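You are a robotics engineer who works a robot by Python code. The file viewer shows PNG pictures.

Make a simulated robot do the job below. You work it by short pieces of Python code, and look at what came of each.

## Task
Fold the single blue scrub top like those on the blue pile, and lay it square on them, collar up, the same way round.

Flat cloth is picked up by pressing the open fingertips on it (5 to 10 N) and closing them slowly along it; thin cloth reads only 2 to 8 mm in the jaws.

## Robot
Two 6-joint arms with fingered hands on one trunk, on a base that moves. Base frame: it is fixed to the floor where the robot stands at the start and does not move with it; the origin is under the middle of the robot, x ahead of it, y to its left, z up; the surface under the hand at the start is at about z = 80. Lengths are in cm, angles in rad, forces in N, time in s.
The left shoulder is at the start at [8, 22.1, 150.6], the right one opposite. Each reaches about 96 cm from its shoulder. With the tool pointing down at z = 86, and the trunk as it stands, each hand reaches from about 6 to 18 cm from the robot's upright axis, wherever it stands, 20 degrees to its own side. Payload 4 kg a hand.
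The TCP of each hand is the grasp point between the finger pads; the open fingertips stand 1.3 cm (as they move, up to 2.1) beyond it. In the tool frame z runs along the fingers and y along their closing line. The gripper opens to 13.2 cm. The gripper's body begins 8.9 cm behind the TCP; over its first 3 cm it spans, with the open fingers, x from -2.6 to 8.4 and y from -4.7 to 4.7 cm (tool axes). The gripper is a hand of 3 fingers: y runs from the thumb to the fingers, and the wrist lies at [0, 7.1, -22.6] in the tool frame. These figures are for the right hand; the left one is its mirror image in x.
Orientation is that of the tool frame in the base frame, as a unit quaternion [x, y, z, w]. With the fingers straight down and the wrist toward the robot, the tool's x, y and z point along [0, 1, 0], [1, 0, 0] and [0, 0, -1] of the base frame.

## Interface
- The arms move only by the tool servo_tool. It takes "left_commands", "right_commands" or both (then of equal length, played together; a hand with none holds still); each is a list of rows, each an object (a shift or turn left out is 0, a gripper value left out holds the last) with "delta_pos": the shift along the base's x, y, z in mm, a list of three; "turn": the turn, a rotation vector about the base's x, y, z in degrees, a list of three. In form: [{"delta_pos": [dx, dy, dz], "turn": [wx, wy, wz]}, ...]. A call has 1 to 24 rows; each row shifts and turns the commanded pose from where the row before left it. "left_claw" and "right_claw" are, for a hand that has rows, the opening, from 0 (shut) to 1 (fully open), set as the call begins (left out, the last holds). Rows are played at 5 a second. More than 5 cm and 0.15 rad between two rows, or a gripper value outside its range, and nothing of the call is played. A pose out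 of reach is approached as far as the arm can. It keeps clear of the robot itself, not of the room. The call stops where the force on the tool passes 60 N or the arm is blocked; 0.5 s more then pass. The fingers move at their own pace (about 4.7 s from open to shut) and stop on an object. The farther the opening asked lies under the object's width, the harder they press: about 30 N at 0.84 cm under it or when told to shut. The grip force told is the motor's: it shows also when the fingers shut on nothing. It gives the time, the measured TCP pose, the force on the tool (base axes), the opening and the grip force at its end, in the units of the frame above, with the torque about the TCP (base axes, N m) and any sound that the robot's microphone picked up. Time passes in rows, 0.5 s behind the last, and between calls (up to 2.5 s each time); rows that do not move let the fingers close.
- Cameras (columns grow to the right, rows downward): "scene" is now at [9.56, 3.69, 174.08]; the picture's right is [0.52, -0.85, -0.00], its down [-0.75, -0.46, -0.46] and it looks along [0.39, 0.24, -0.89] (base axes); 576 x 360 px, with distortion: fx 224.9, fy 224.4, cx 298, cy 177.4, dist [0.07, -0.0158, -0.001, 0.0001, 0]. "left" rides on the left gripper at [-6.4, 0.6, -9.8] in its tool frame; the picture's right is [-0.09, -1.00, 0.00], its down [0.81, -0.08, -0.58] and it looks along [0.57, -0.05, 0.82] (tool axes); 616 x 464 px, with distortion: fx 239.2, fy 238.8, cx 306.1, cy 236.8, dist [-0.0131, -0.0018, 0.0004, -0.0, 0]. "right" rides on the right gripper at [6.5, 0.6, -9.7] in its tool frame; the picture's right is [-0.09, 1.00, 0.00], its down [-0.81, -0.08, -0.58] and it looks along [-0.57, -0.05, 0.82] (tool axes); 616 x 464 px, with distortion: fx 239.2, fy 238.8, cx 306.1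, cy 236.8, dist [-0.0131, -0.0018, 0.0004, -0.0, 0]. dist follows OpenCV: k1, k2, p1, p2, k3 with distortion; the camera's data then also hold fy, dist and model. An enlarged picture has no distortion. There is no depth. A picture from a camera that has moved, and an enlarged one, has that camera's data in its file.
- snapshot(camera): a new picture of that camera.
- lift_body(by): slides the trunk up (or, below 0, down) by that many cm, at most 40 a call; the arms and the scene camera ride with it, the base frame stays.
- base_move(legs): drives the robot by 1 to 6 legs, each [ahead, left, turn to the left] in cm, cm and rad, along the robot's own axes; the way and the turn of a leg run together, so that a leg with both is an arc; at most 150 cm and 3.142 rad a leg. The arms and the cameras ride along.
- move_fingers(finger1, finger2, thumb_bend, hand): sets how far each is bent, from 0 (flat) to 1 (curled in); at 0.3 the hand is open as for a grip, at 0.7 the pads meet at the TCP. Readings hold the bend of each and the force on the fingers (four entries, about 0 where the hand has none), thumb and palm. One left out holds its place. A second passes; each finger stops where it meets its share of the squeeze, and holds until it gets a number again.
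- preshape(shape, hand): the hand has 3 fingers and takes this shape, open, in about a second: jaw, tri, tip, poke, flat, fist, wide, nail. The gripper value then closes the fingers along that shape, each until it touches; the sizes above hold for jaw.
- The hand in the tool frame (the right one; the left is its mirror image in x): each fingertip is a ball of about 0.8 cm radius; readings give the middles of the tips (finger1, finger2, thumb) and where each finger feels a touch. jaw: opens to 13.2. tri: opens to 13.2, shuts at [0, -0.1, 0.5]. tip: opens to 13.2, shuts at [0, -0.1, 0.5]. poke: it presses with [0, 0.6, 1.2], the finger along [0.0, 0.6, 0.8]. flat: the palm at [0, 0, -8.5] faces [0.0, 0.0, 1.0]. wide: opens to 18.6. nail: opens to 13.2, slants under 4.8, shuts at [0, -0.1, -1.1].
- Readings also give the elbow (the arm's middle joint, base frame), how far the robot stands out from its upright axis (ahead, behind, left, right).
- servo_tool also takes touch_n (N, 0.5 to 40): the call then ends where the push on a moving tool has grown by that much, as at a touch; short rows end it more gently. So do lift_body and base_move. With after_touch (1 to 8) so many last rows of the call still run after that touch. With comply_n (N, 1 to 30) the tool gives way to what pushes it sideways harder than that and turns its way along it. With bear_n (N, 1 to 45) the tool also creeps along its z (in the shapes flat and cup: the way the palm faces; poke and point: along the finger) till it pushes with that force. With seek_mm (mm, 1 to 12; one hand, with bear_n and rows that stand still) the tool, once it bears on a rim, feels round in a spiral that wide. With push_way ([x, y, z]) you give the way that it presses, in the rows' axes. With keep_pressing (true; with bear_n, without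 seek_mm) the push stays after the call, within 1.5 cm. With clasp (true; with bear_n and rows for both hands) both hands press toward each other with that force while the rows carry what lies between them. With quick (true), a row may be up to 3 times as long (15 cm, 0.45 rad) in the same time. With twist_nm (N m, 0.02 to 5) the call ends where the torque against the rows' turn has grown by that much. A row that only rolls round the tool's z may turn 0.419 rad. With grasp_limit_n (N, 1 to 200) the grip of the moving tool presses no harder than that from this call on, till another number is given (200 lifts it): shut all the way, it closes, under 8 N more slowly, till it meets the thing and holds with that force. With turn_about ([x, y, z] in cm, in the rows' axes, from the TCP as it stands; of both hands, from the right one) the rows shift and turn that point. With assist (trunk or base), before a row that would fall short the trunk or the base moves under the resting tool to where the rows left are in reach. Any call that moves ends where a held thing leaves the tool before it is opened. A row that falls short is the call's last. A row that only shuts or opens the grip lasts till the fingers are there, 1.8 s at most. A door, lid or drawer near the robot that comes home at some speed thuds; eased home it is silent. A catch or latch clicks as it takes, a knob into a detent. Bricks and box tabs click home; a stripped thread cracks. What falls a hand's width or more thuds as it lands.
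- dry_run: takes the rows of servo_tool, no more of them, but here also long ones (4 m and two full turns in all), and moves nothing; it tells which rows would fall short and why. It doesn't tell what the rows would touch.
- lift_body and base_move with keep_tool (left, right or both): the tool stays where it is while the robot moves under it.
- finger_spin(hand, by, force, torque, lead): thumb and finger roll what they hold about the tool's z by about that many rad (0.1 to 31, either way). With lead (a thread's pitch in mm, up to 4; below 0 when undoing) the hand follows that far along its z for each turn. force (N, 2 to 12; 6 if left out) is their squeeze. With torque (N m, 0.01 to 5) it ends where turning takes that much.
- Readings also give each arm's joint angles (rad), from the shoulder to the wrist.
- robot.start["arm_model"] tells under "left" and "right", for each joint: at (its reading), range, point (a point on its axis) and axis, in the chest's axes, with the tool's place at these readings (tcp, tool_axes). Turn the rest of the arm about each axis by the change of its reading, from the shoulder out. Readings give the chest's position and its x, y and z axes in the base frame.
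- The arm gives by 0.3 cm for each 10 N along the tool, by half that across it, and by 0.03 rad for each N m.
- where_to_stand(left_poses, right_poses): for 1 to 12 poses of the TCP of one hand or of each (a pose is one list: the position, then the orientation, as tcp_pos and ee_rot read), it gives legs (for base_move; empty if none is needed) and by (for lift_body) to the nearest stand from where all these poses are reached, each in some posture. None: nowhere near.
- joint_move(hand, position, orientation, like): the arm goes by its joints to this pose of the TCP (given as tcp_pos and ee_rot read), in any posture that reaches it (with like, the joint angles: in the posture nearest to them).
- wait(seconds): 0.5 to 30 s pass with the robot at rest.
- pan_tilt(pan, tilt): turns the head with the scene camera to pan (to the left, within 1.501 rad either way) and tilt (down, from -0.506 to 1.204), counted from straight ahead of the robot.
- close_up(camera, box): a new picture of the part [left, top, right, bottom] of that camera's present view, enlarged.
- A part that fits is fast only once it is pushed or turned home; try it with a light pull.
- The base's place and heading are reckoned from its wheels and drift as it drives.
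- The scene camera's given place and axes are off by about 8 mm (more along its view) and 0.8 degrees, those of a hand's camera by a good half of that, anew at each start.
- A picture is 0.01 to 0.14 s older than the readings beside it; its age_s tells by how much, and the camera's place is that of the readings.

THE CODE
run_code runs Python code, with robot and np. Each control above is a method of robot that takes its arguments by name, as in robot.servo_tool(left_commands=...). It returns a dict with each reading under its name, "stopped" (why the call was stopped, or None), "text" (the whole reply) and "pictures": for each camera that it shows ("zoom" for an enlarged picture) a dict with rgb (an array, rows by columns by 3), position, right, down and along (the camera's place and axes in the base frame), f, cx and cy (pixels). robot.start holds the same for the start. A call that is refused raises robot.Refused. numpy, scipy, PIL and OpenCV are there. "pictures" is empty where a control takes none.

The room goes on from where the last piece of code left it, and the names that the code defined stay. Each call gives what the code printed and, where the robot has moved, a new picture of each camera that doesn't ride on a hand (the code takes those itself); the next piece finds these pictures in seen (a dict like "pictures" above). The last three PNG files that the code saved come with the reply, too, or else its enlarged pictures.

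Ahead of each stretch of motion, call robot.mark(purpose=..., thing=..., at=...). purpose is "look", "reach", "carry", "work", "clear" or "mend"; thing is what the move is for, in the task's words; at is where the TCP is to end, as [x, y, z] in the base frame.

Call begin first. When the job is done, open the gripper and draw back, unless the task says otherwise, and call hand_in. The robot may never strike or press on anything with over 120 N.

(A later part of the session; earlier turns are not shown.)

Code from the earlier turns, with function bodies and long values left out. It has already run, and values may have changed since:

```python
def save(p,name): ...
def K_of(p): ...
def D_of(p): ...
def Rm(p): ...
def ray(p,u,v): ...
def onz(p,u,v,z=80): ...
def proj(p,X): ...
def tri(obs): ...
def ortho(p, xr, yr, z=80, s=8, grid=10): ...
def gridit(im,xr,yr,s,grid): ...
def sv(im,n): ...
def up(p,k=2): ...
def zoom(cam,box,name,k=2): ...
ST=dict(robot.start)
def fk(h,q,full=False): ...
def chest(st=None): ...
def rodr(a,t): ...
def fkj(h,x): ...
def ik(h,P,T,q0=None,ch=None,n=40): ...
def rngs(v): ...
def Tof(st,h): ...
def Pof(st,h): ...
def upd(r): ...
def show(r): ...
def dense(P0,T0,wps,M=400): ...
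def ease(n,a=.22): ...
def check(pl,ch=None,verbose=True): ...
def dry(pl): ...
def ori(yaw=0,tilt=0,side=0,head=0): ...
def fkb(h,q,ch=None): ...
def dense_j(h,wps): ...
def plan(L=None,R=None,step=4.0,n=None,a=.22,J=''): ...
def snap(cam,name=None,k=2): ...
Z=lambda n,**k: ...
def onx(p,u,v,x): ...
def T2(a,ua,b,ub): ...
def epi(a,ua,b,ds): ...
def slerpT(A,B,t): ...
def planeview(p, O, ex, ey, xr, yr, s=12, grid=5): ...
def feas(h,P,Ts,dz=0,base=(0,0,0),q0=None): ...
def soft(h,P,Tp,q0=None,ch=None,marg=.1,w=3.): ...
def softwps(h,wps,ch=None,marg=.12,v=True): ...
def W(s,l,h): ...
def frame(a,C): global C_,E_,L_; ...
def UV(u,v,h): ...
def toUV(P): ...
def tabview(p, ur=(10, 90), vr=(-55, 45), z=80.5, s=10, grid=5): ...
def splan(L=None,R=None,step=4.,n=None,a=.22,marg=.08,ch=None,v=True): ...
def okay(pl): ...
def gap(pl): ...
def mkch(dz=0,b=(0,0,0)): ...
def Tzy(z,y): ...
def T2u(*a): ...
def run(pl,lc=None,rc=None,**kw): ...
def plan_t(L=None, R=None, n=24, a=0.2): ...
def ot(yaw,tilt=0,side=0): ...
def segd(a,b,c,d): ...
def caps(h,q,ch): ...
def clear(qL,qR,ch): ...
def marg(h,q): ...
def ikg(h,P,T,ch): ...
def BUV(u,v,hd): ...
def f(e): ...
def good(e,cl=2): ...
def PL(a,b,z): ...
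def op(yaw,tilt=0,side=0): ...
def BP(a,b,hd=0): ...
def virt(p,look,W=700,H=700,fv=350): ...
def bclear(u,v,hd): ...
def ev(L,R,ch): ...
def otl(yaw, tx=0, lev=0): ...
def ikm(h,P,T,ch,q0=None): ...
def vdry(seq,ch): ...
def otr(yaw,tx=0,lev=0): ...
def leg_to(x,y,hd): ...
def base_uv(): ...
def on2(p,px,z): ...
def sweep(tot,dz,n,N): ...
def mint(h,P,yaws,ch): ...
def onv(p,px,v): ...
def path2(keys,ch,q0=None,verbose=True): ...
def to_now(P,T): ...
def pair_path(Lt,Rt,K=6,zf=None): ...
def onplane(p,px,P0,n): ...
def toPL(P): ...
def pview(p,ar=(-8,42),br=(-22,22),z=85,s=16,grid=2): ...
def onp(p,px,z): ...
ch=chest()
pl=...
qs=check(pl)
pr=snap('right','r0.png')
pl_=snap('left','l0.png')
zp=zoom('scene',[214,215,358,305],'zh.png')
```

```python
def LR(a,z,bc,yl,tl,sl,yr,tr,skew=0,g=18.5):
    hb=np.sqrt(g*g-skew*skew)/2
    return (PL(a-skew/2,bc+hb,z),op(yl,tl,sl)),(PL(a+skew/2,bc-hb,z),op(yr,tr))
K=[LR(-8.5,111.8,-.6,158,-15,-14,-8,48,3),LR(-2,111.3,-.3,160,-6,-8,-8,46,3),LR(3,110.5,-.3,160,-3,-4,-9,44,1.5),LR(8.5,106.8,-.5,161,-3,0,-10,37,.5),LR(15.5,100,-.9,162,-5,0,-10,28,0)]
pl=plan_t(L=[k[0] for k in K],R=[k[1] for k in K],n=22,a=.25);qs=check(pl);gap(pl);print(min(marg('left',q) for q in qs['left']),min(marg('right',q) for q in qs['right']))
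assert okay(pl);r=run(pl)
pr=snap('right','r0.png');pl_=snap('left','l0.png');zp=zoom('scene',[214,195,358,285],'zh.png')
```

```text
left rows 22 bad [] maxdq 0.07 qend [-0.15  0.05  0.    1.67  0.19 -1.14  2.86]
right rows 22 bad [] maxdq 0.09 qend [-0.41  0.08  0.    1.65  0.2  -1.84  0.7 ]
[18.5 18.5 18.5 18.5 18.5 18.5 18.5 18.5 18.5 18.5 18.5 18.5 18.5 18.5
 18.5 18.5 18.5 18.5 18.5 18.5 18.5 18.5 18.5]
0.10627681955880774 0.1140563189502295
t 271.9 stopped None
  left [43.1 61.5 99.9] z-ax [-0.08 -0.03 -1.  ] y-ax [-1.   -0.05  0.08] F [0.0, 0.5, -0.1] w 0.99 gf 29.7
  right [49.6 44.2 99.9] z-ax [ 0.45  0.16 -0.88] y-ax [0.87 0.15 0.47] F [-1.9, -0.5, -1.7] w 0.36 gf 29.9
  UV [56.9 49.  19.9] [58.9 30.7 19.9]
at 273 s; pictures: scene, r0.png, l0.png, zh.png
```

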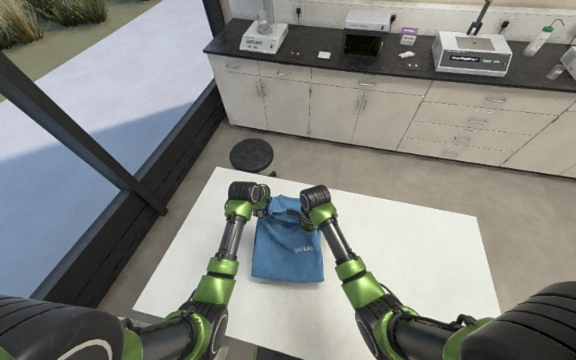

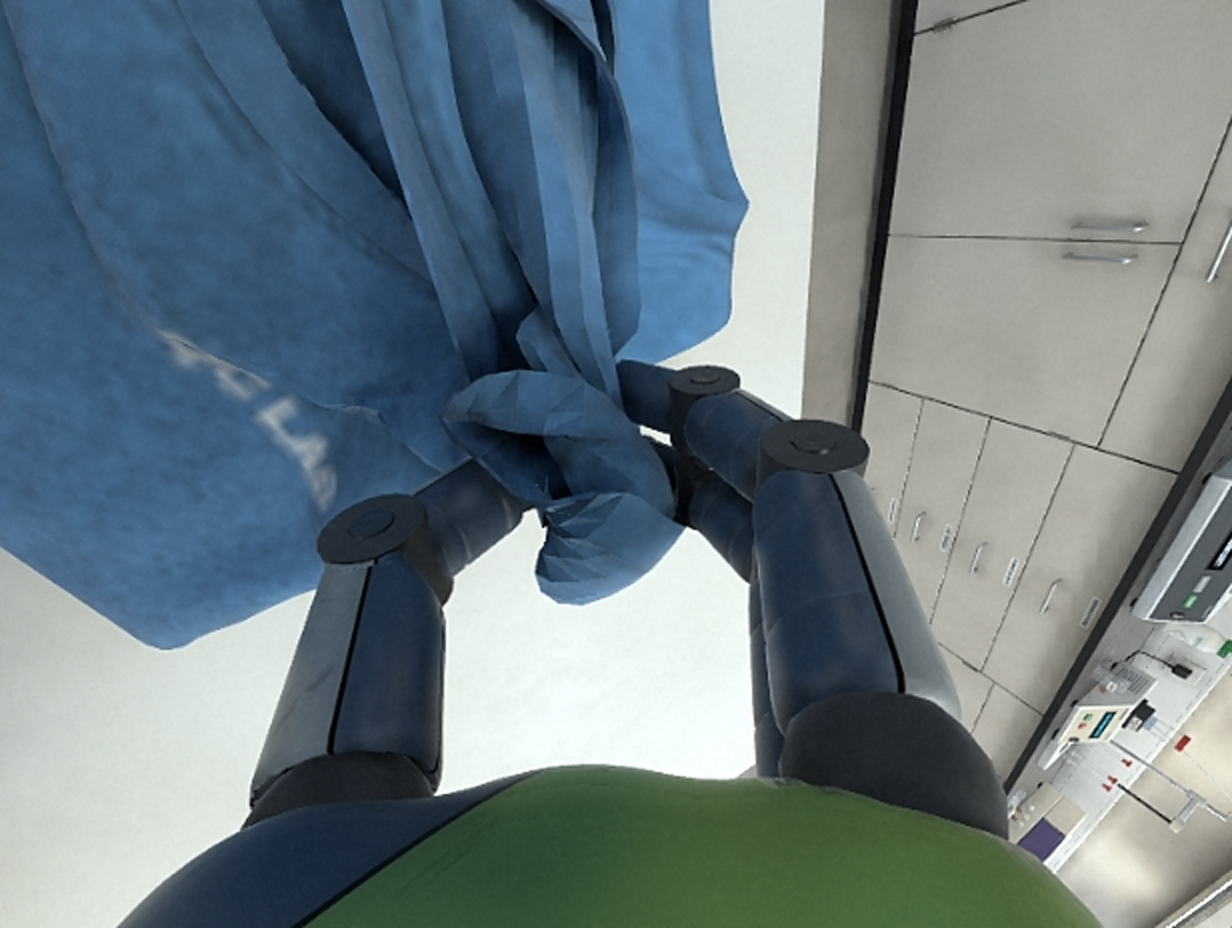

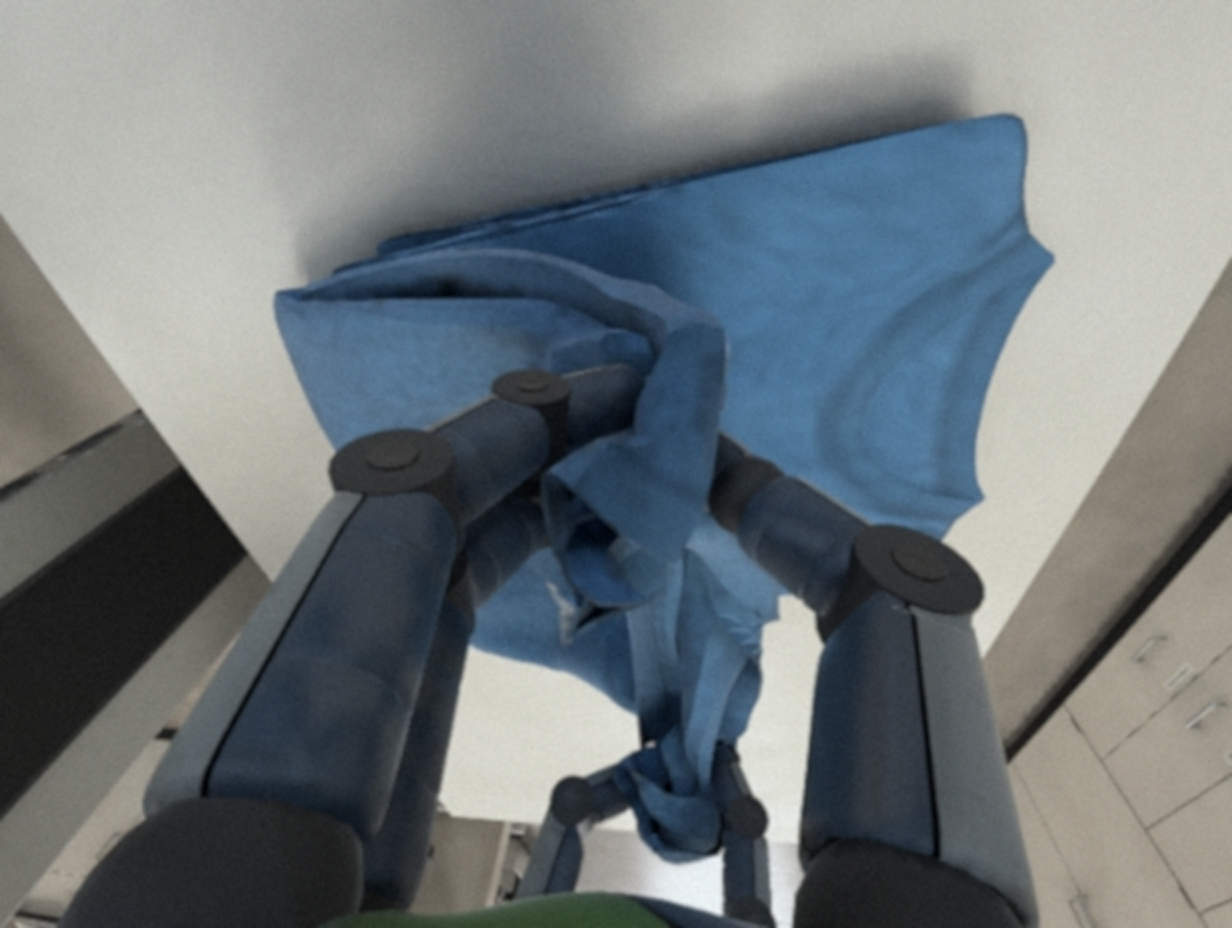

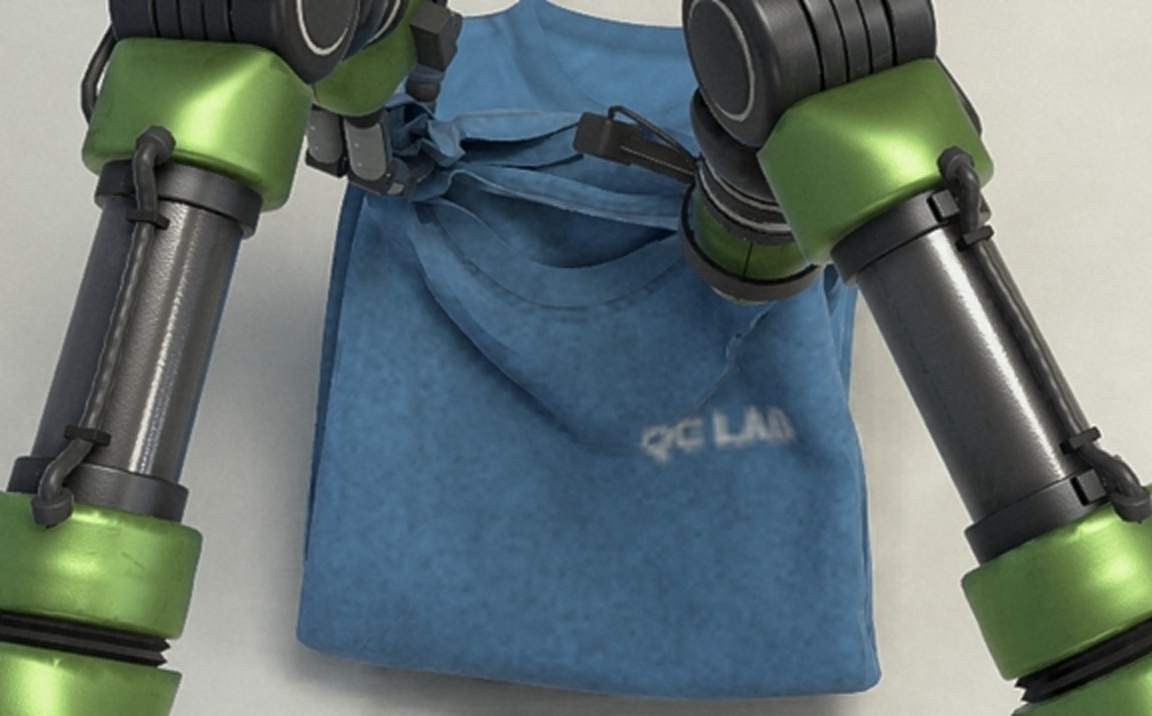

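```python
for z in(85,86,87): print(z,onp(zp,(298,638),z),onp(zp,(600,688),z),onp(zp,(880,680),z),'| Lcam',onp(pl_,(275,297),z),'Rcam',onp(pr,(160,648),z))
print('tri L',toPL(T2(zp,(299,636),pl_,(276,298))[0]),T2(zp,(299,636),pl_,(276,298))[1],'tri R',toPL(T2(zp,(878,684),pr,(160,647))[0]),T2(zp,(878,684),pr,(160,647))[1])
print('pile far corners Lcam',onp(pl_,(1020,117),85),onp(pl_,(1054,259),85),onp(pl_,(984,497),85),'Rcam',onp(pr,(748,204),85),onp(pr,(729,322),85))
for dz in(8,4,2,0):
    ch=mkch(dz,(ST['robot x, y, heading'][0],ST['robot x, y, heading'][1],np.degrees(ST['robot x, y, heading'][2])))
    print(dz,[(mint('left',PL(a,8,z),(175,165,155),ch),mint('right',PL(a,-10.5,z),(0,-12),ch)) for a,z in[(15.5,100),(24,92),(29.5,88),(35,88),(36,92)]])
```

```text
85 [-4.1 11.9] [-5.  -3.7] [ -3.2 -17.6] | Lcam [-3.8 12.1] Rcam [ -4.1 -17.3]
86 [-4.3 11.7] [-5.2 -3.7] [ -3.4 -17.5] | Lcam [-2.9 12.2] Rcam [ -3.4 -16.8]
87 [-4.5 11.5] [-5.3 -3.8] [ -3.6 -17.4] | Lcam [-2.1 12.3] Rcam [ -2.7 -16.2]
tri L [-3.99855718 12.00214733 84.8       ] 0.01 tri R [ -3.65483182 -17.22475557  85.5       ] 0.26
pile far corners Lcam [31.7 12. ] [34.3  6.1] [34.1 -7.9] Rcam [33.1 -9. ] [ 30.7 -15.1]
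8 [('155/-10', '-12/25'), ('165/-10', '-12/5'), ('165/-5', '0/30'), ('-', '-12/50'), ('165/5', '-12/35')]
4 [('155/-10', '-12/30'), ('165/-10', '0/0'), ('165/-10', '0/20'), ('165/5', '0/35'), ('165/0', '0/30')]
2 [('155/-10', '-12/35'), ('165/-10', '-12/10'), ('165/-10', '0/15'), ('165/0', '0/30'), ('165/-5', '0/25')]
0 [('155/-10', '-12/40'), ('165/-10', '-12/20'), ('165/-10', '-12/10'), ('165/-5', '0/25'), ('165/-10', '-12/20')]
at 273 s; pictures: none, as the robot has not moved
```

```python
K=[LR(16.2,100.6,1.8,162,-5,0,-10,28,-1),LR(17.8,100.8,3.4,162,-5,0,-10,27,-1.8),LR(19.3,100.3,3.4,162,-5,0,-10,26,-1.8)]
pl=plan_t(L=[k[0] for k in K],R=[k[1] for k in K],n=8,a=.3);qs=check(pl);print(min(marg('left',q) for q in qs['left']),min(marg('right',q) for q in qs['right']))
assert okay(pl);r=run(pl)
pr=snap('right','r0.png');pl_=snap('left','l0.png');zp=zoom('scene',[214,195,358,285],'zh.png')
```

```text
left rows 8 bad [] maxdq 0.03 qend [-0.05  0.17  0.    1.54  0.25 -1.14  2.75]
right rows 8 bad [] maxdq 0.04 qend [-0.45  0.22  0.    1.48  0.23 -1.84  0.75]
0.14496780985840862 0.16112484937936244
t 274.7 stopped None
  left [ 45.9  67.1 100.3] z-ax [-0.08 -0.03 -1.  ] y-ax [-1.   -0.05  0.08] F [-0.3, 0.4, -0.7] w 0.99 gf 30.4
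  right [ 50.7  49.2 100.3] z-ax [ 0.41  0.16 -0.9 ] y-ax [0.89 0.15 0.43] F [-2.0, -0.8, -1.0] w 0.36 gf 30.3
  UV [60.9 53.8 20.3] [61.3 35.3 20.3]
at 275 s; pictures: scene, r0.png, l0.png, zh.png
```

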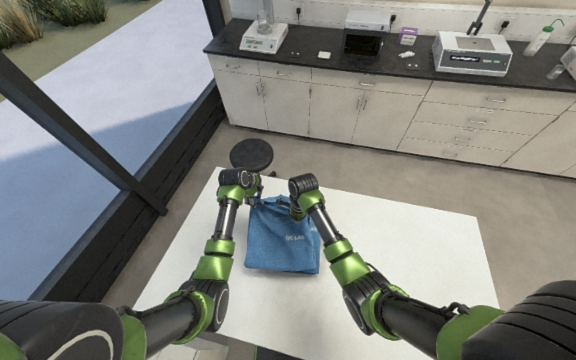

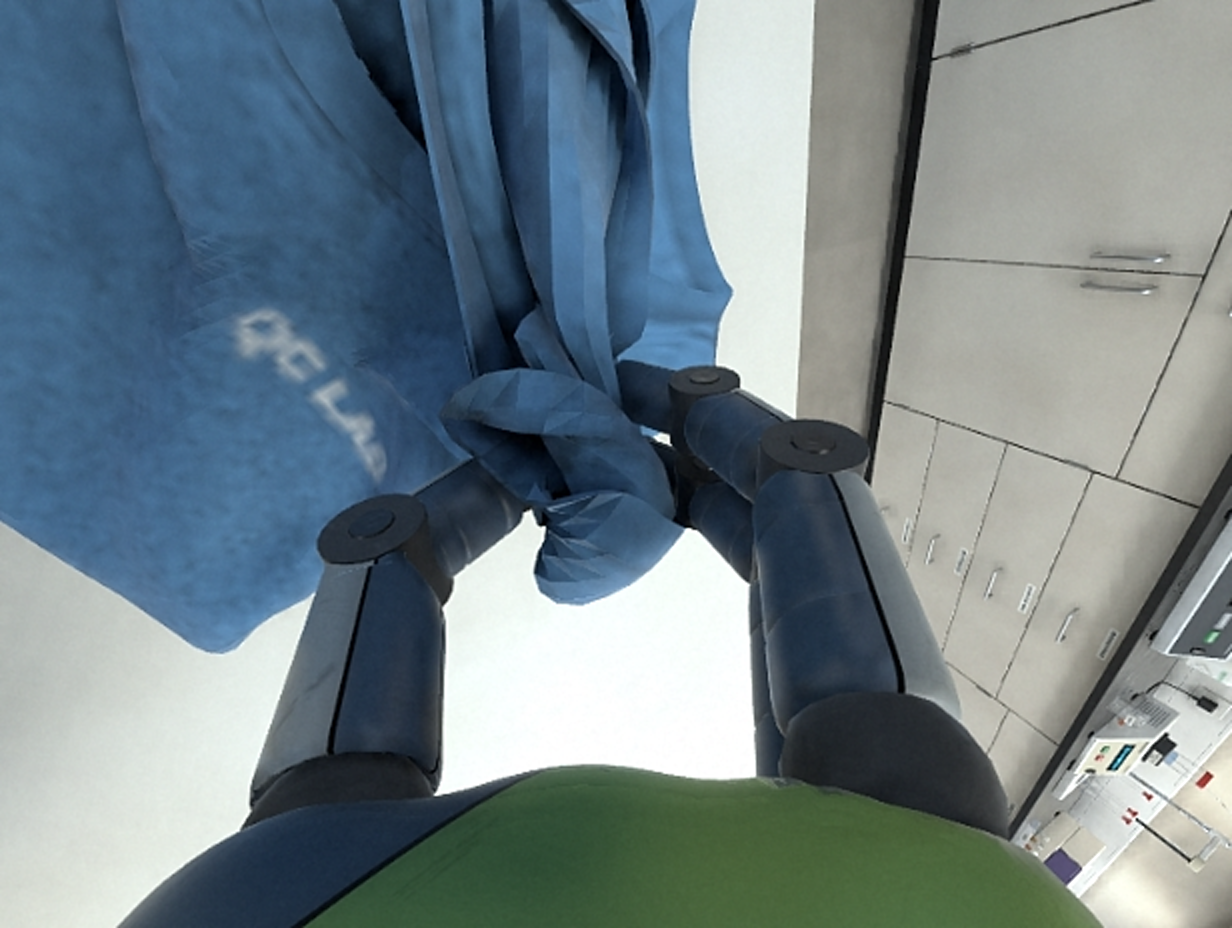

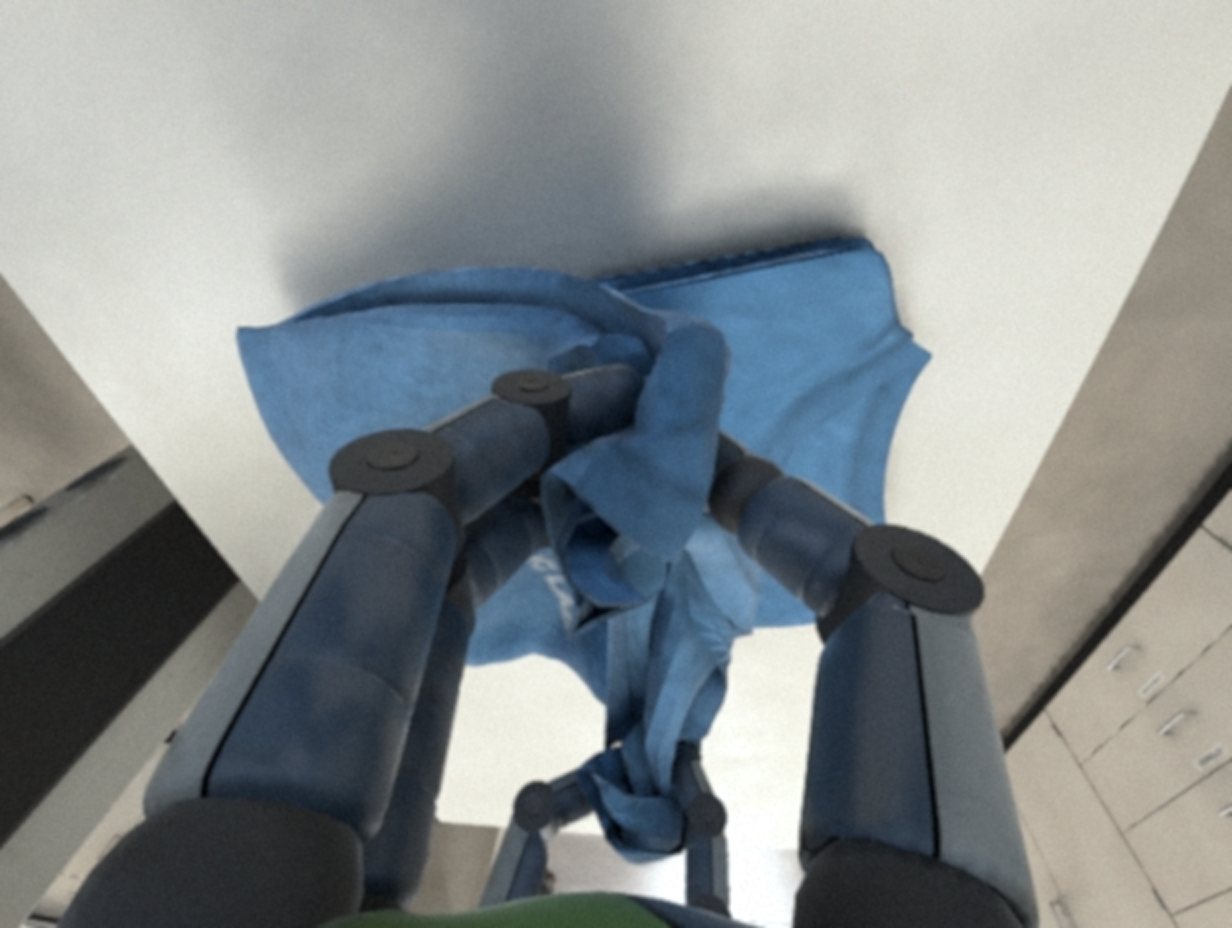

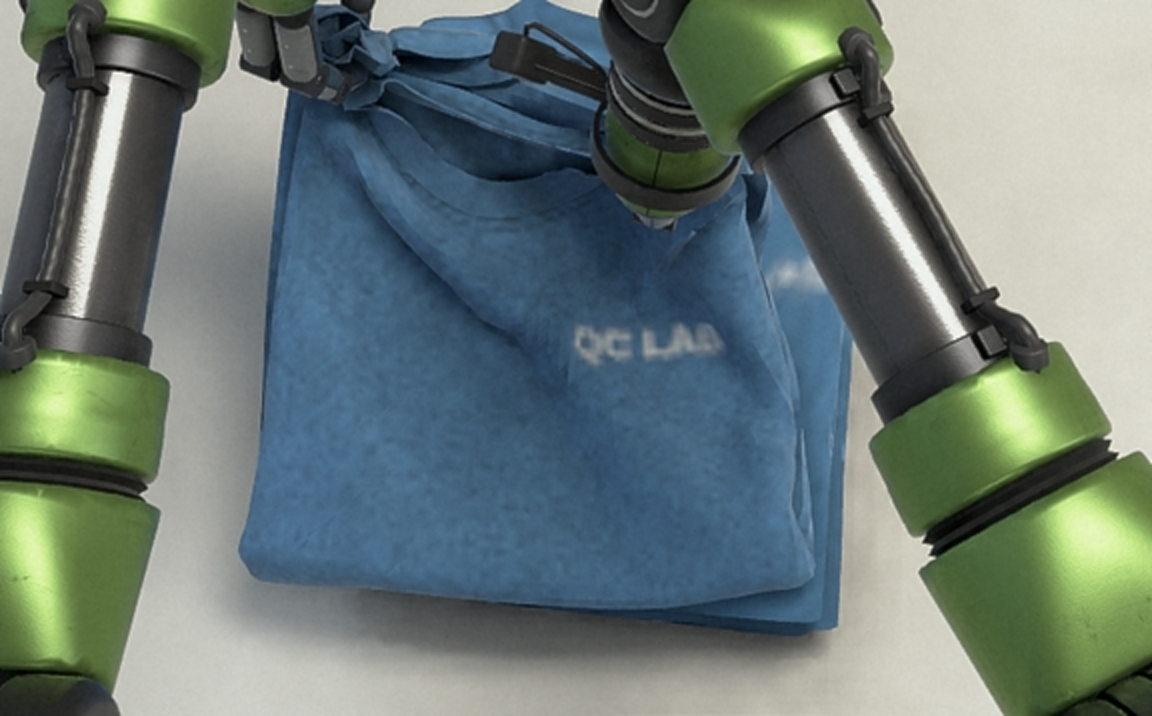

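```python
def t2p(*a):
    X,e=T2(*a);return toPL(X).round(1),e
print('L',t2p(zp,(241,552),pl_,(238,330)),'R',t2p(zp,(812,578),pr,(222,652)),'mid',onp(zp,(560,606),86),onp(zp,(400,592),86),onp(zp,(700,600),86))
print('pile NR',onp(zp,(822,624),85),'pile near edge',onp(zp,(650,612),85))
sv(pview(zp,z=86),'t0.png')
```

```text
L (array([-0.8, 15.3, 87.2]), 0.06) R (array([  0.8, -13.8,  87.3]), 0.04) mid [-1.5 -1.2] [-1.6  7. ] [-0.5 -8.3]
pile NR [ -0.8 -14.6] pile near edge [-1.1 -5.7]
at 275 s; pictures: t0.png
```

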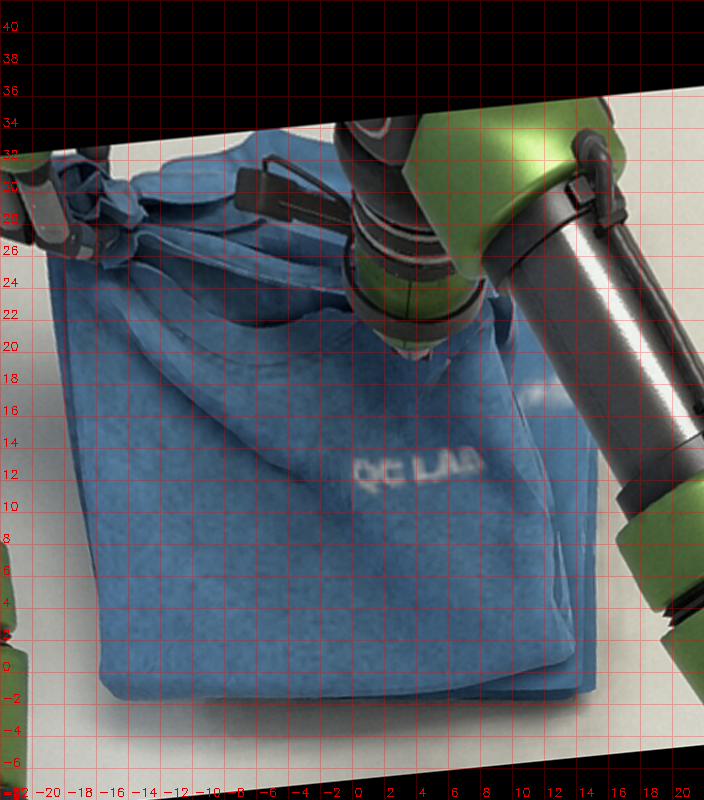

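```python
K=[LR(19.4,99.8,1.5,162,-5,0,-10,26,-1.2),LR(19.7,99.2,-.2,163,-5,0,-10,25,-.6),LR(22.7,95.5,-.4,164,-7,0,-10,22,-.4)]
pl=plan_t(L=[k[0] for k in K],R=[k[1] for k in K],n=10,a=.3);qs=check(pl);print(min(marg('left',q) for q in qs['left']),min(marg('right',q) for q in qs['right']))
assert okay(pl);r=run(pl)
pr=snap('right','r0.png');pl_=snap('left','l0.png');zp=zoom('scene',[214,185,358,275],'zh.png')
b=ST['robot x, y, heading']
for dz in(2,0):
    ch=mkch(dz,(b[0],b[1],np.degrees(b[2])));path2([((Pof(ST,'left'),Tof(ST,'left')),(Pof(ST,'right'),Tof(ST,'right'))),LR(27.3,88.8,-.5,166,-10,0,-8,12),LR(33,88.8,-.5,166,-5,0,-8,20)],ch)
```

```text
left rows 10 bad [] maxdq 0.06 qend [-0.14  0.27  0.    1.26  0.19 -0.98  2.85]
right rows 10 bad [] maxdq 0.06 qend [-0.33  0.32  0.    1.2   0.23 -1.76  0.6 ]
0.14179774391866928 0.15981129865256305
t 277.8 stopped None
  left [49.7 64.4 95.5] z-ax [-0.12 -0.05 -0.99] y-ax [-0.99 -0.08  0.12] F [0.0, 0.3, -0.4] w 0.99 gf 30.0
  right [55.9 47.  95.5] z-ax [ 0.35  0.13 -0.93] y-ax [0.91 0.16 0.37] F [-2.4, -0.1, -0.9] w 0.36 gf 30.2
  UV [64.  50.3 15.5] [65.8 31.9 15.5]
  E 0.0 0.0 m 0.11 0.07 cl 4.9 [-0.13  0.27  0.    1.45  0.18 -1.16  2.89] [-0.33  0.31  0.    1.39  0.24 -1.93  0.64] elb [ 13.  54. 118.] [ 30.  21. 118.]
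  E 0.0 0.0 m 0.12 0.30 cl 4.4 [-0.14  0.46  0.    0.96  0.18 -0.92  2.88] [-0.27  0.67  0.    0.61  0.26 -1.71  0.48] elb [ 19.  56. 121.] [ 39.  27. 126.]
  E 0.0 0.4 m 0.18 0.00 cl 4.2 [-0.13  0.63  0.    0.66  0.21 -0.71  2.82] [-0.25  0.98  0.    0.03  0.21 -1.28  0.39] elb [ 24.  58. 125.] [ 45.  32. 135.]
  E 0.0 0.0 m 0.10 0.02 cl 4.9 [-0.13  0.27  0.    1.5   0.17 -1.22  2.9 ] [-0.33  0.32  0.    1.44  0.25 -1.99  0.66] elb [ 13.  54. 116.] [ 30.  21. 116.]
  E 0.0 0.0 m 0.11 0.21 cl 4.4 [-0.14  0.45  0.    1.04  0.17 -0.99  2.89] [-0.27  0.63  0.    0.75  0.26 -1.8   0.5 ] elb [ 19.  56. 119.] [ 38.  27. 123.]
  E 0.0 0.0 m 0.16 0.45 cl 4.6 [-0.13  0.6   0.    0.79  0.19 -0.8   2.85] [-0.25  0.76  0.    0.5   0.2  -1.56  0.44] elb [ 23.  57. 122.] [ 41.  29. 126.]
at 280 s; pictures: scene, r0.png, l0.png, zh.png
```

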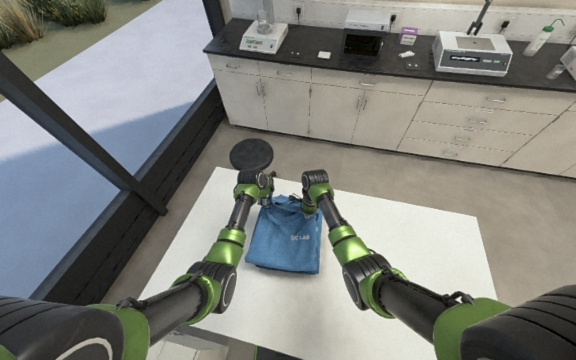

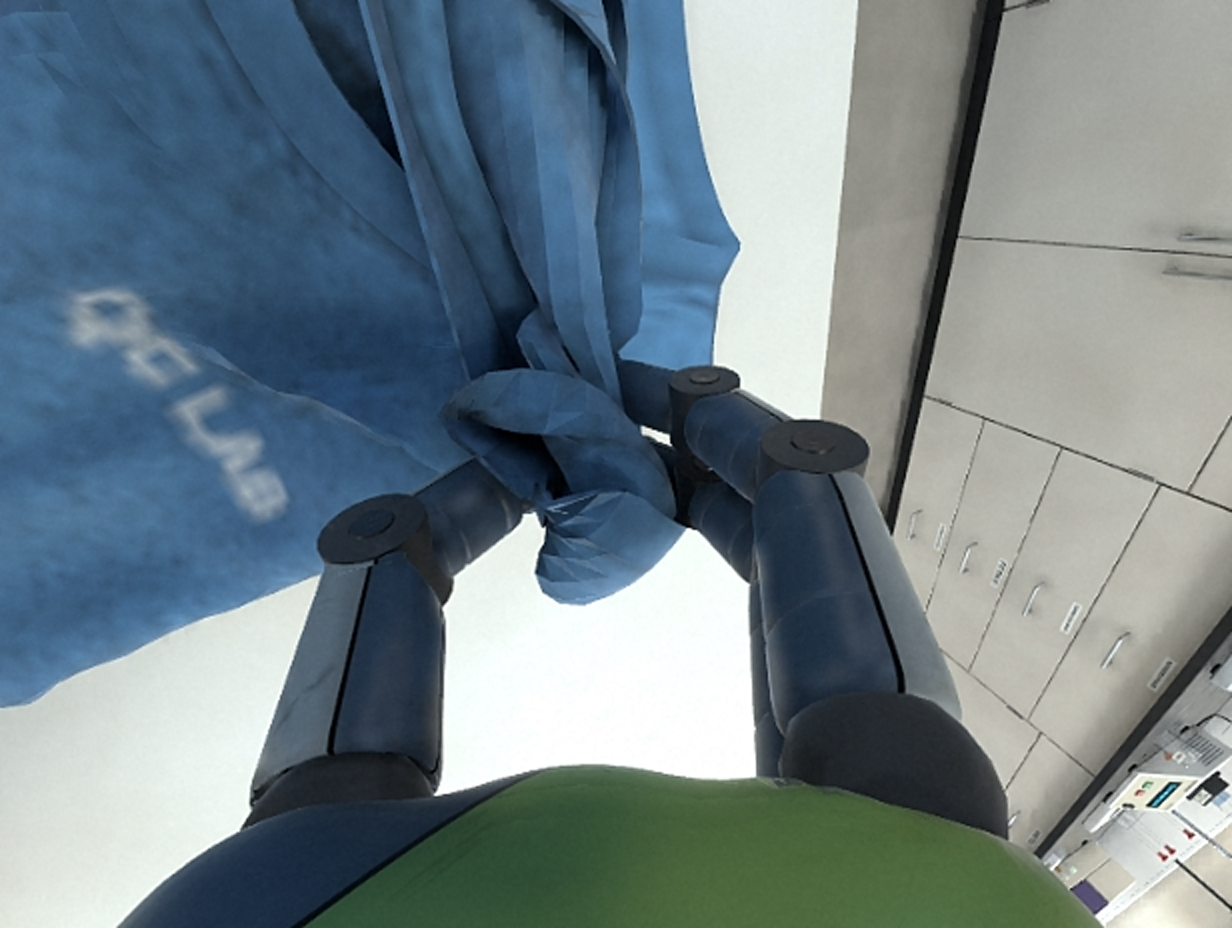

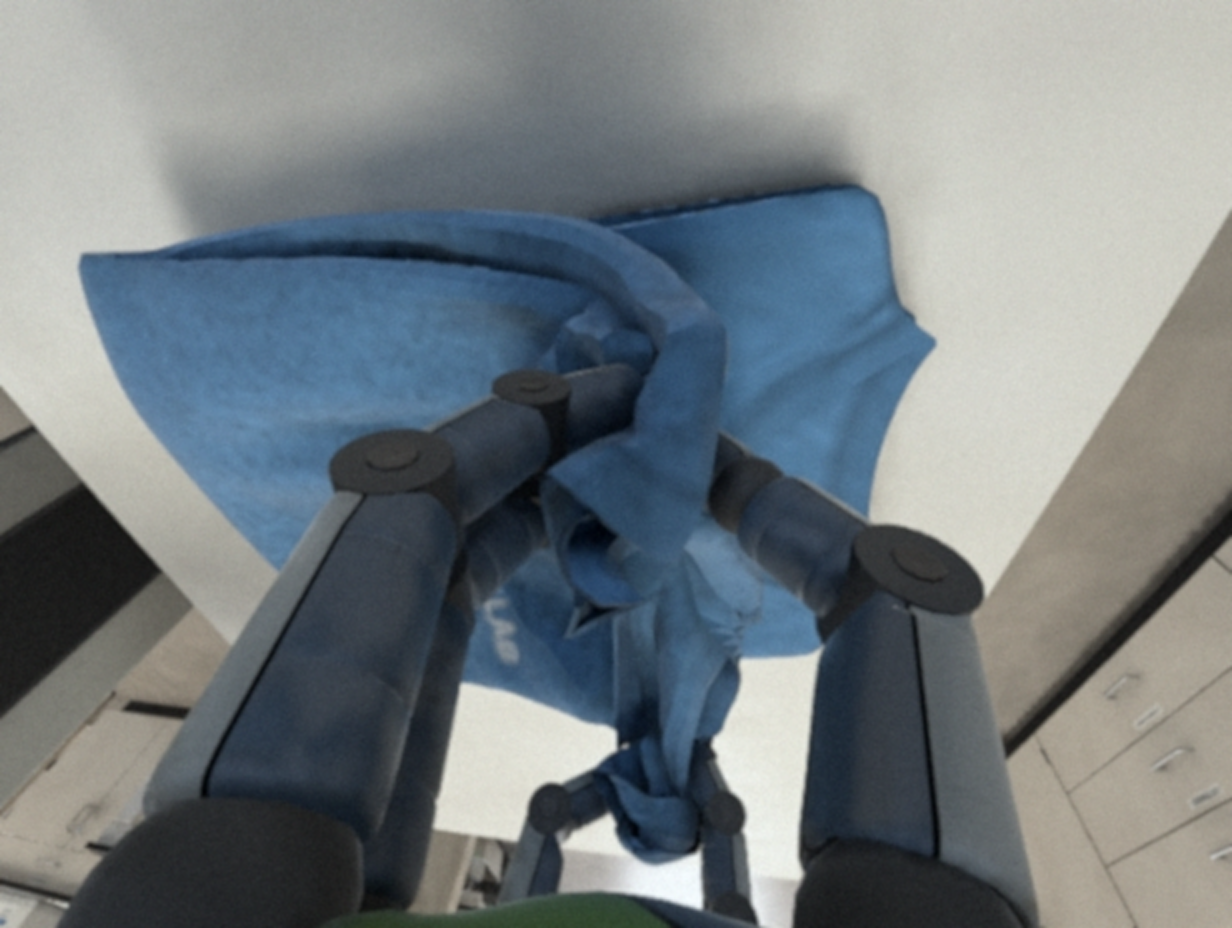

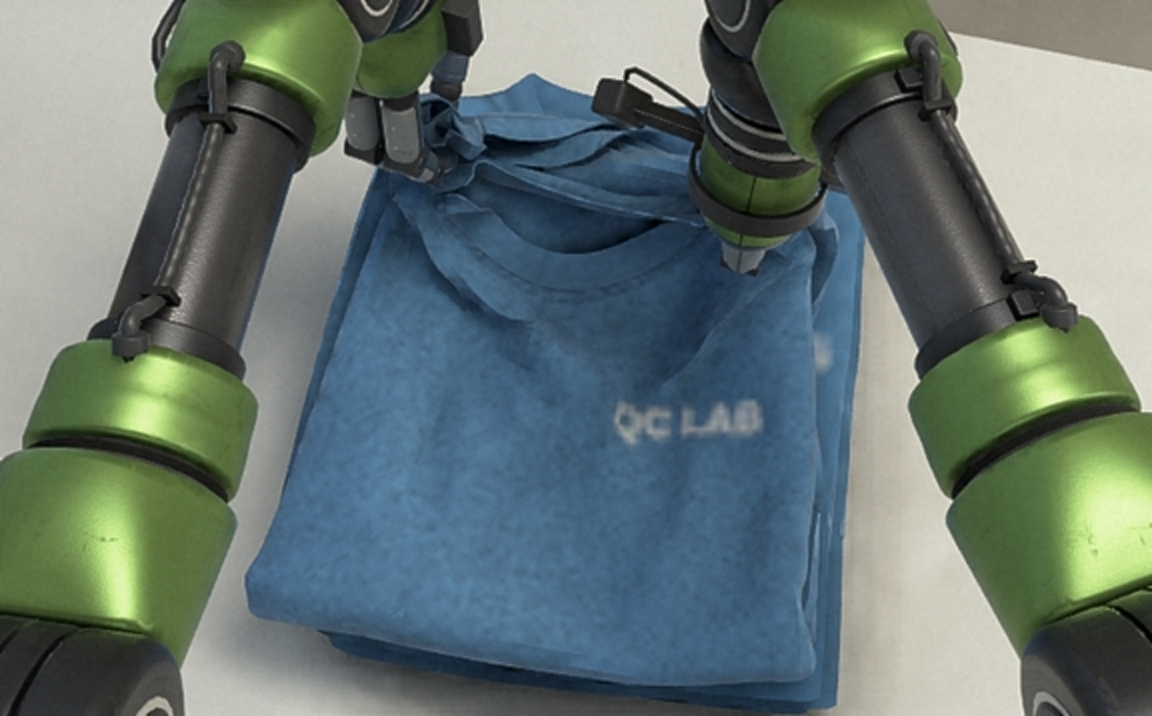

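```python
print('L',t2p(zp,(247,592),pl_,(81,258)),'R',onp(zp,(812,668),87.2),'mid',onp(zp,(560,668),86))
r=robot.lift_body(by=-7,keep_tool='both');show(r);print(toPL(Pof(ST,'left')).round(1),toPL(Pof(ST,'right')).round(1),ST['chest position'])
K=[LR(25,92,-.7,165,-10,0,-10,19,0),LR(26.6,89.2,-.8,166,-13,0,-9,12,0)]
pl=plan_t(L=[k[0] for k in K],R=[k[1] for k in K],n=8,a=.3);qs=check(pl);print(min(marg('left',q) for q in qs['left']),min(marg('right',q) for q in qs['right']))
assert okay(pl);r=run(pl)
pr=snap('right','r0.png');pl_=snap('left','l0.png');c=proj(snap('scene'),[PL(16,-1,87)])[0];zp=zoom('scene',[c[0]-80,c[1]-50,c[0]+80,c[1]+50],'zh.png')
```

```text
L (array([ 1. , 15.3, 87.6]), 0.04) R [  0.3 -13.9] mid [-0.7 -1.1]
t 284.8 stopped None
  left [49.7 64.5 95.5] z-ax [-0.12 -0.05 -0.99] y-ax [-0.99 -0.09  0.12] F [0.1, 0.4, -0.1] w 0.99 gf 29.5
  right [56.  47.  95.5] z-ax [ 0.35  0.13 -0.93] y-ax [0.91 0.16 0.37] F [-2.0, -0.5, -0.6] w 0.39 gf 30.4
[22.8  8.9 95.5] [22.5 -9.7 95.5] [3.14, 26.53, 151.75]
left rows 8 bad [] maxdq 0.09 qend [-0.14  0.47  0.    0.99  0.16 -1.01  2.91]
right rows 8 bad [] maxdq 0.13 qend [-0.26  0.59  0.    0.79  0.27 -1.8   0.51]
0.09528691263327049 0.046583075472701685
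t 287.5 stopped None
  left [53.4 65.4 89.2] z-ax [-0.21 -0.08 -0.97] y-ax [-0.97 -0.11  0.22] F [-0.8, 0.3, 1.1] w 0.99 gf 29.6
  right [60.  48.3 89.2] z-ax [ 0.19  0.08 -0.98] y-ax [0.96 0.19 0.21] F [-2.7, -1.0, 0.3] w 0.39 gf 29.8
  UV [67.8 50.3  9.2] [70.  32.1  9.2]
at 290 s; pictures: scene, r0.png, l0.png, zh.png
```

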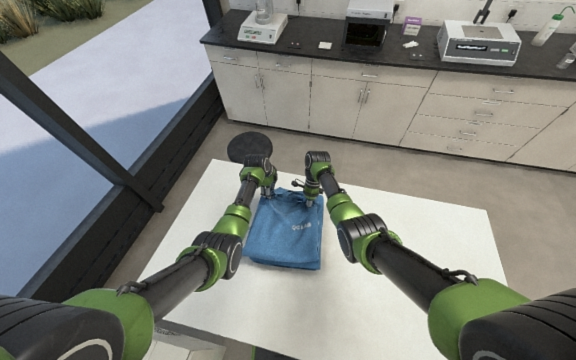

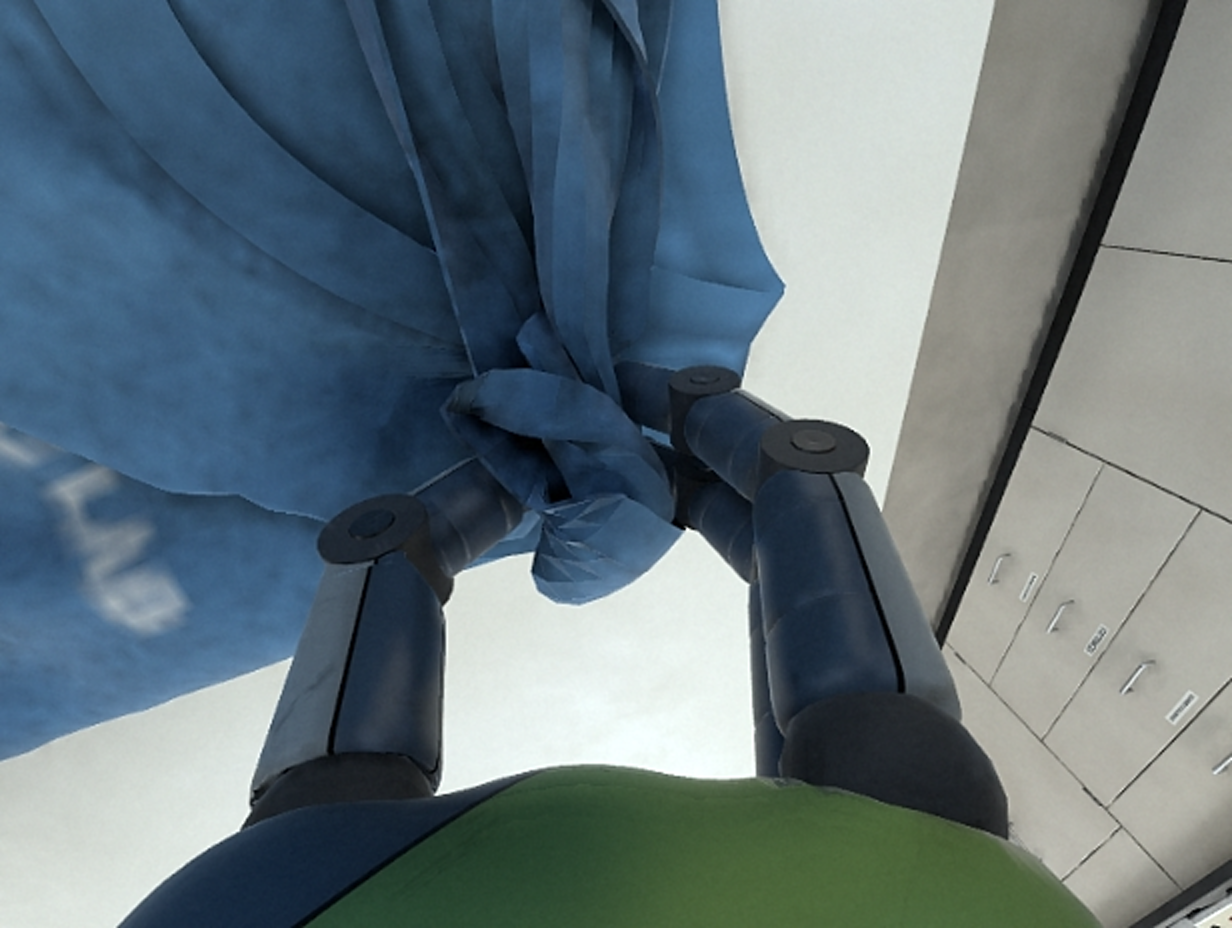

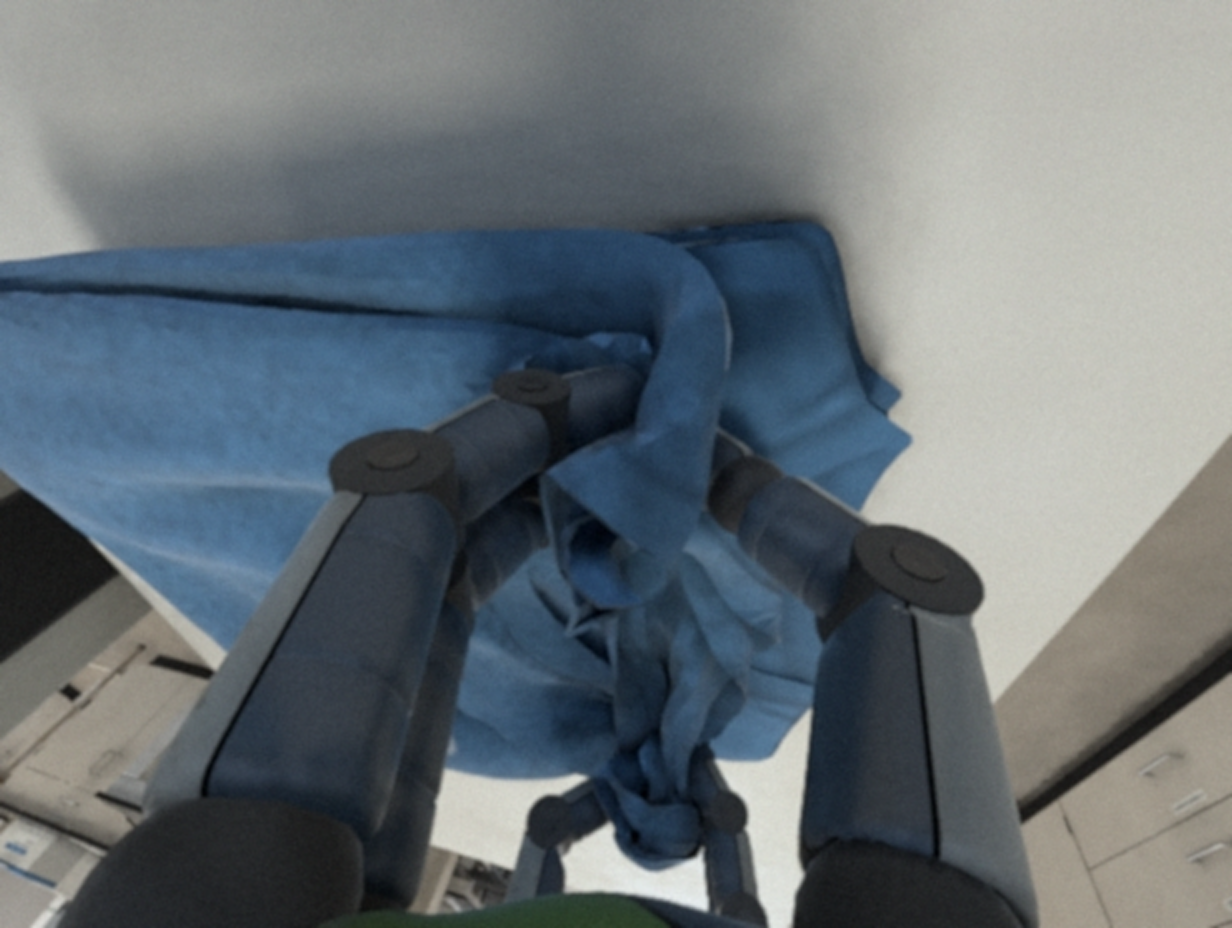

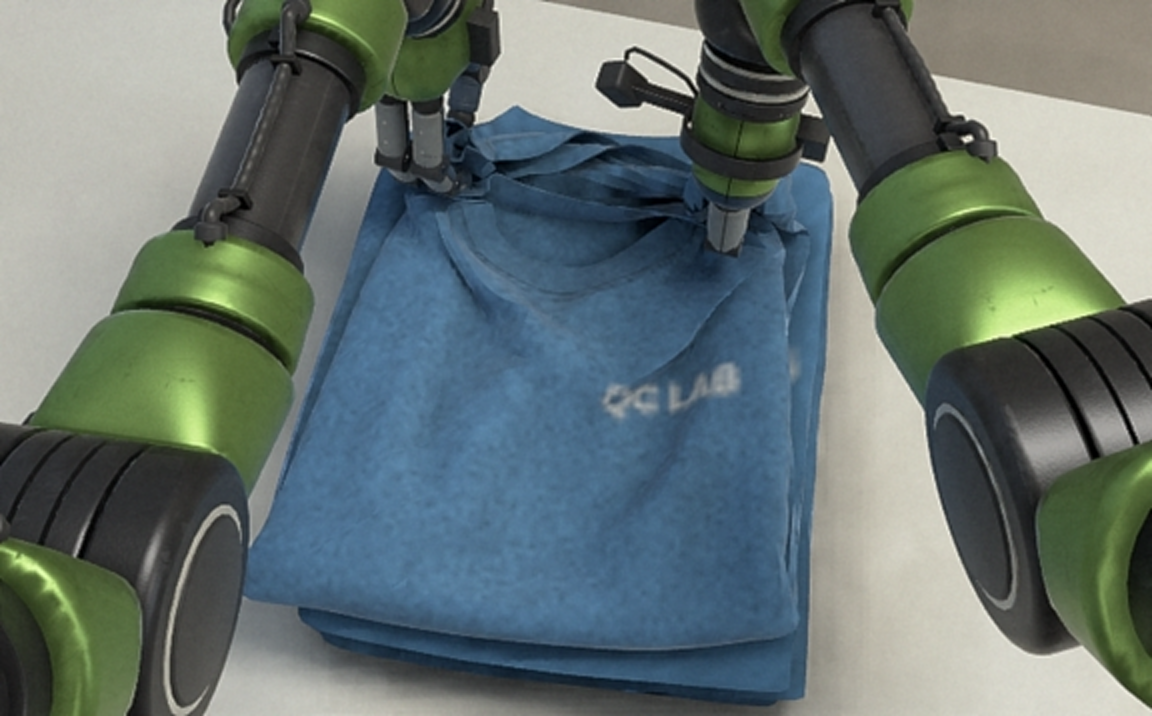

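```python
sv(np.hstack([pview(zp,z=87.5),pview(zp,z=85)]),'t0.png')
zr=zoom('right',[150,90,410,285],'zr.png');zl=zoom('left',[200,130,440,310],'zl.png')
```

```text
at 294 s; pictures: t0.png, zr.png, zl.png
```

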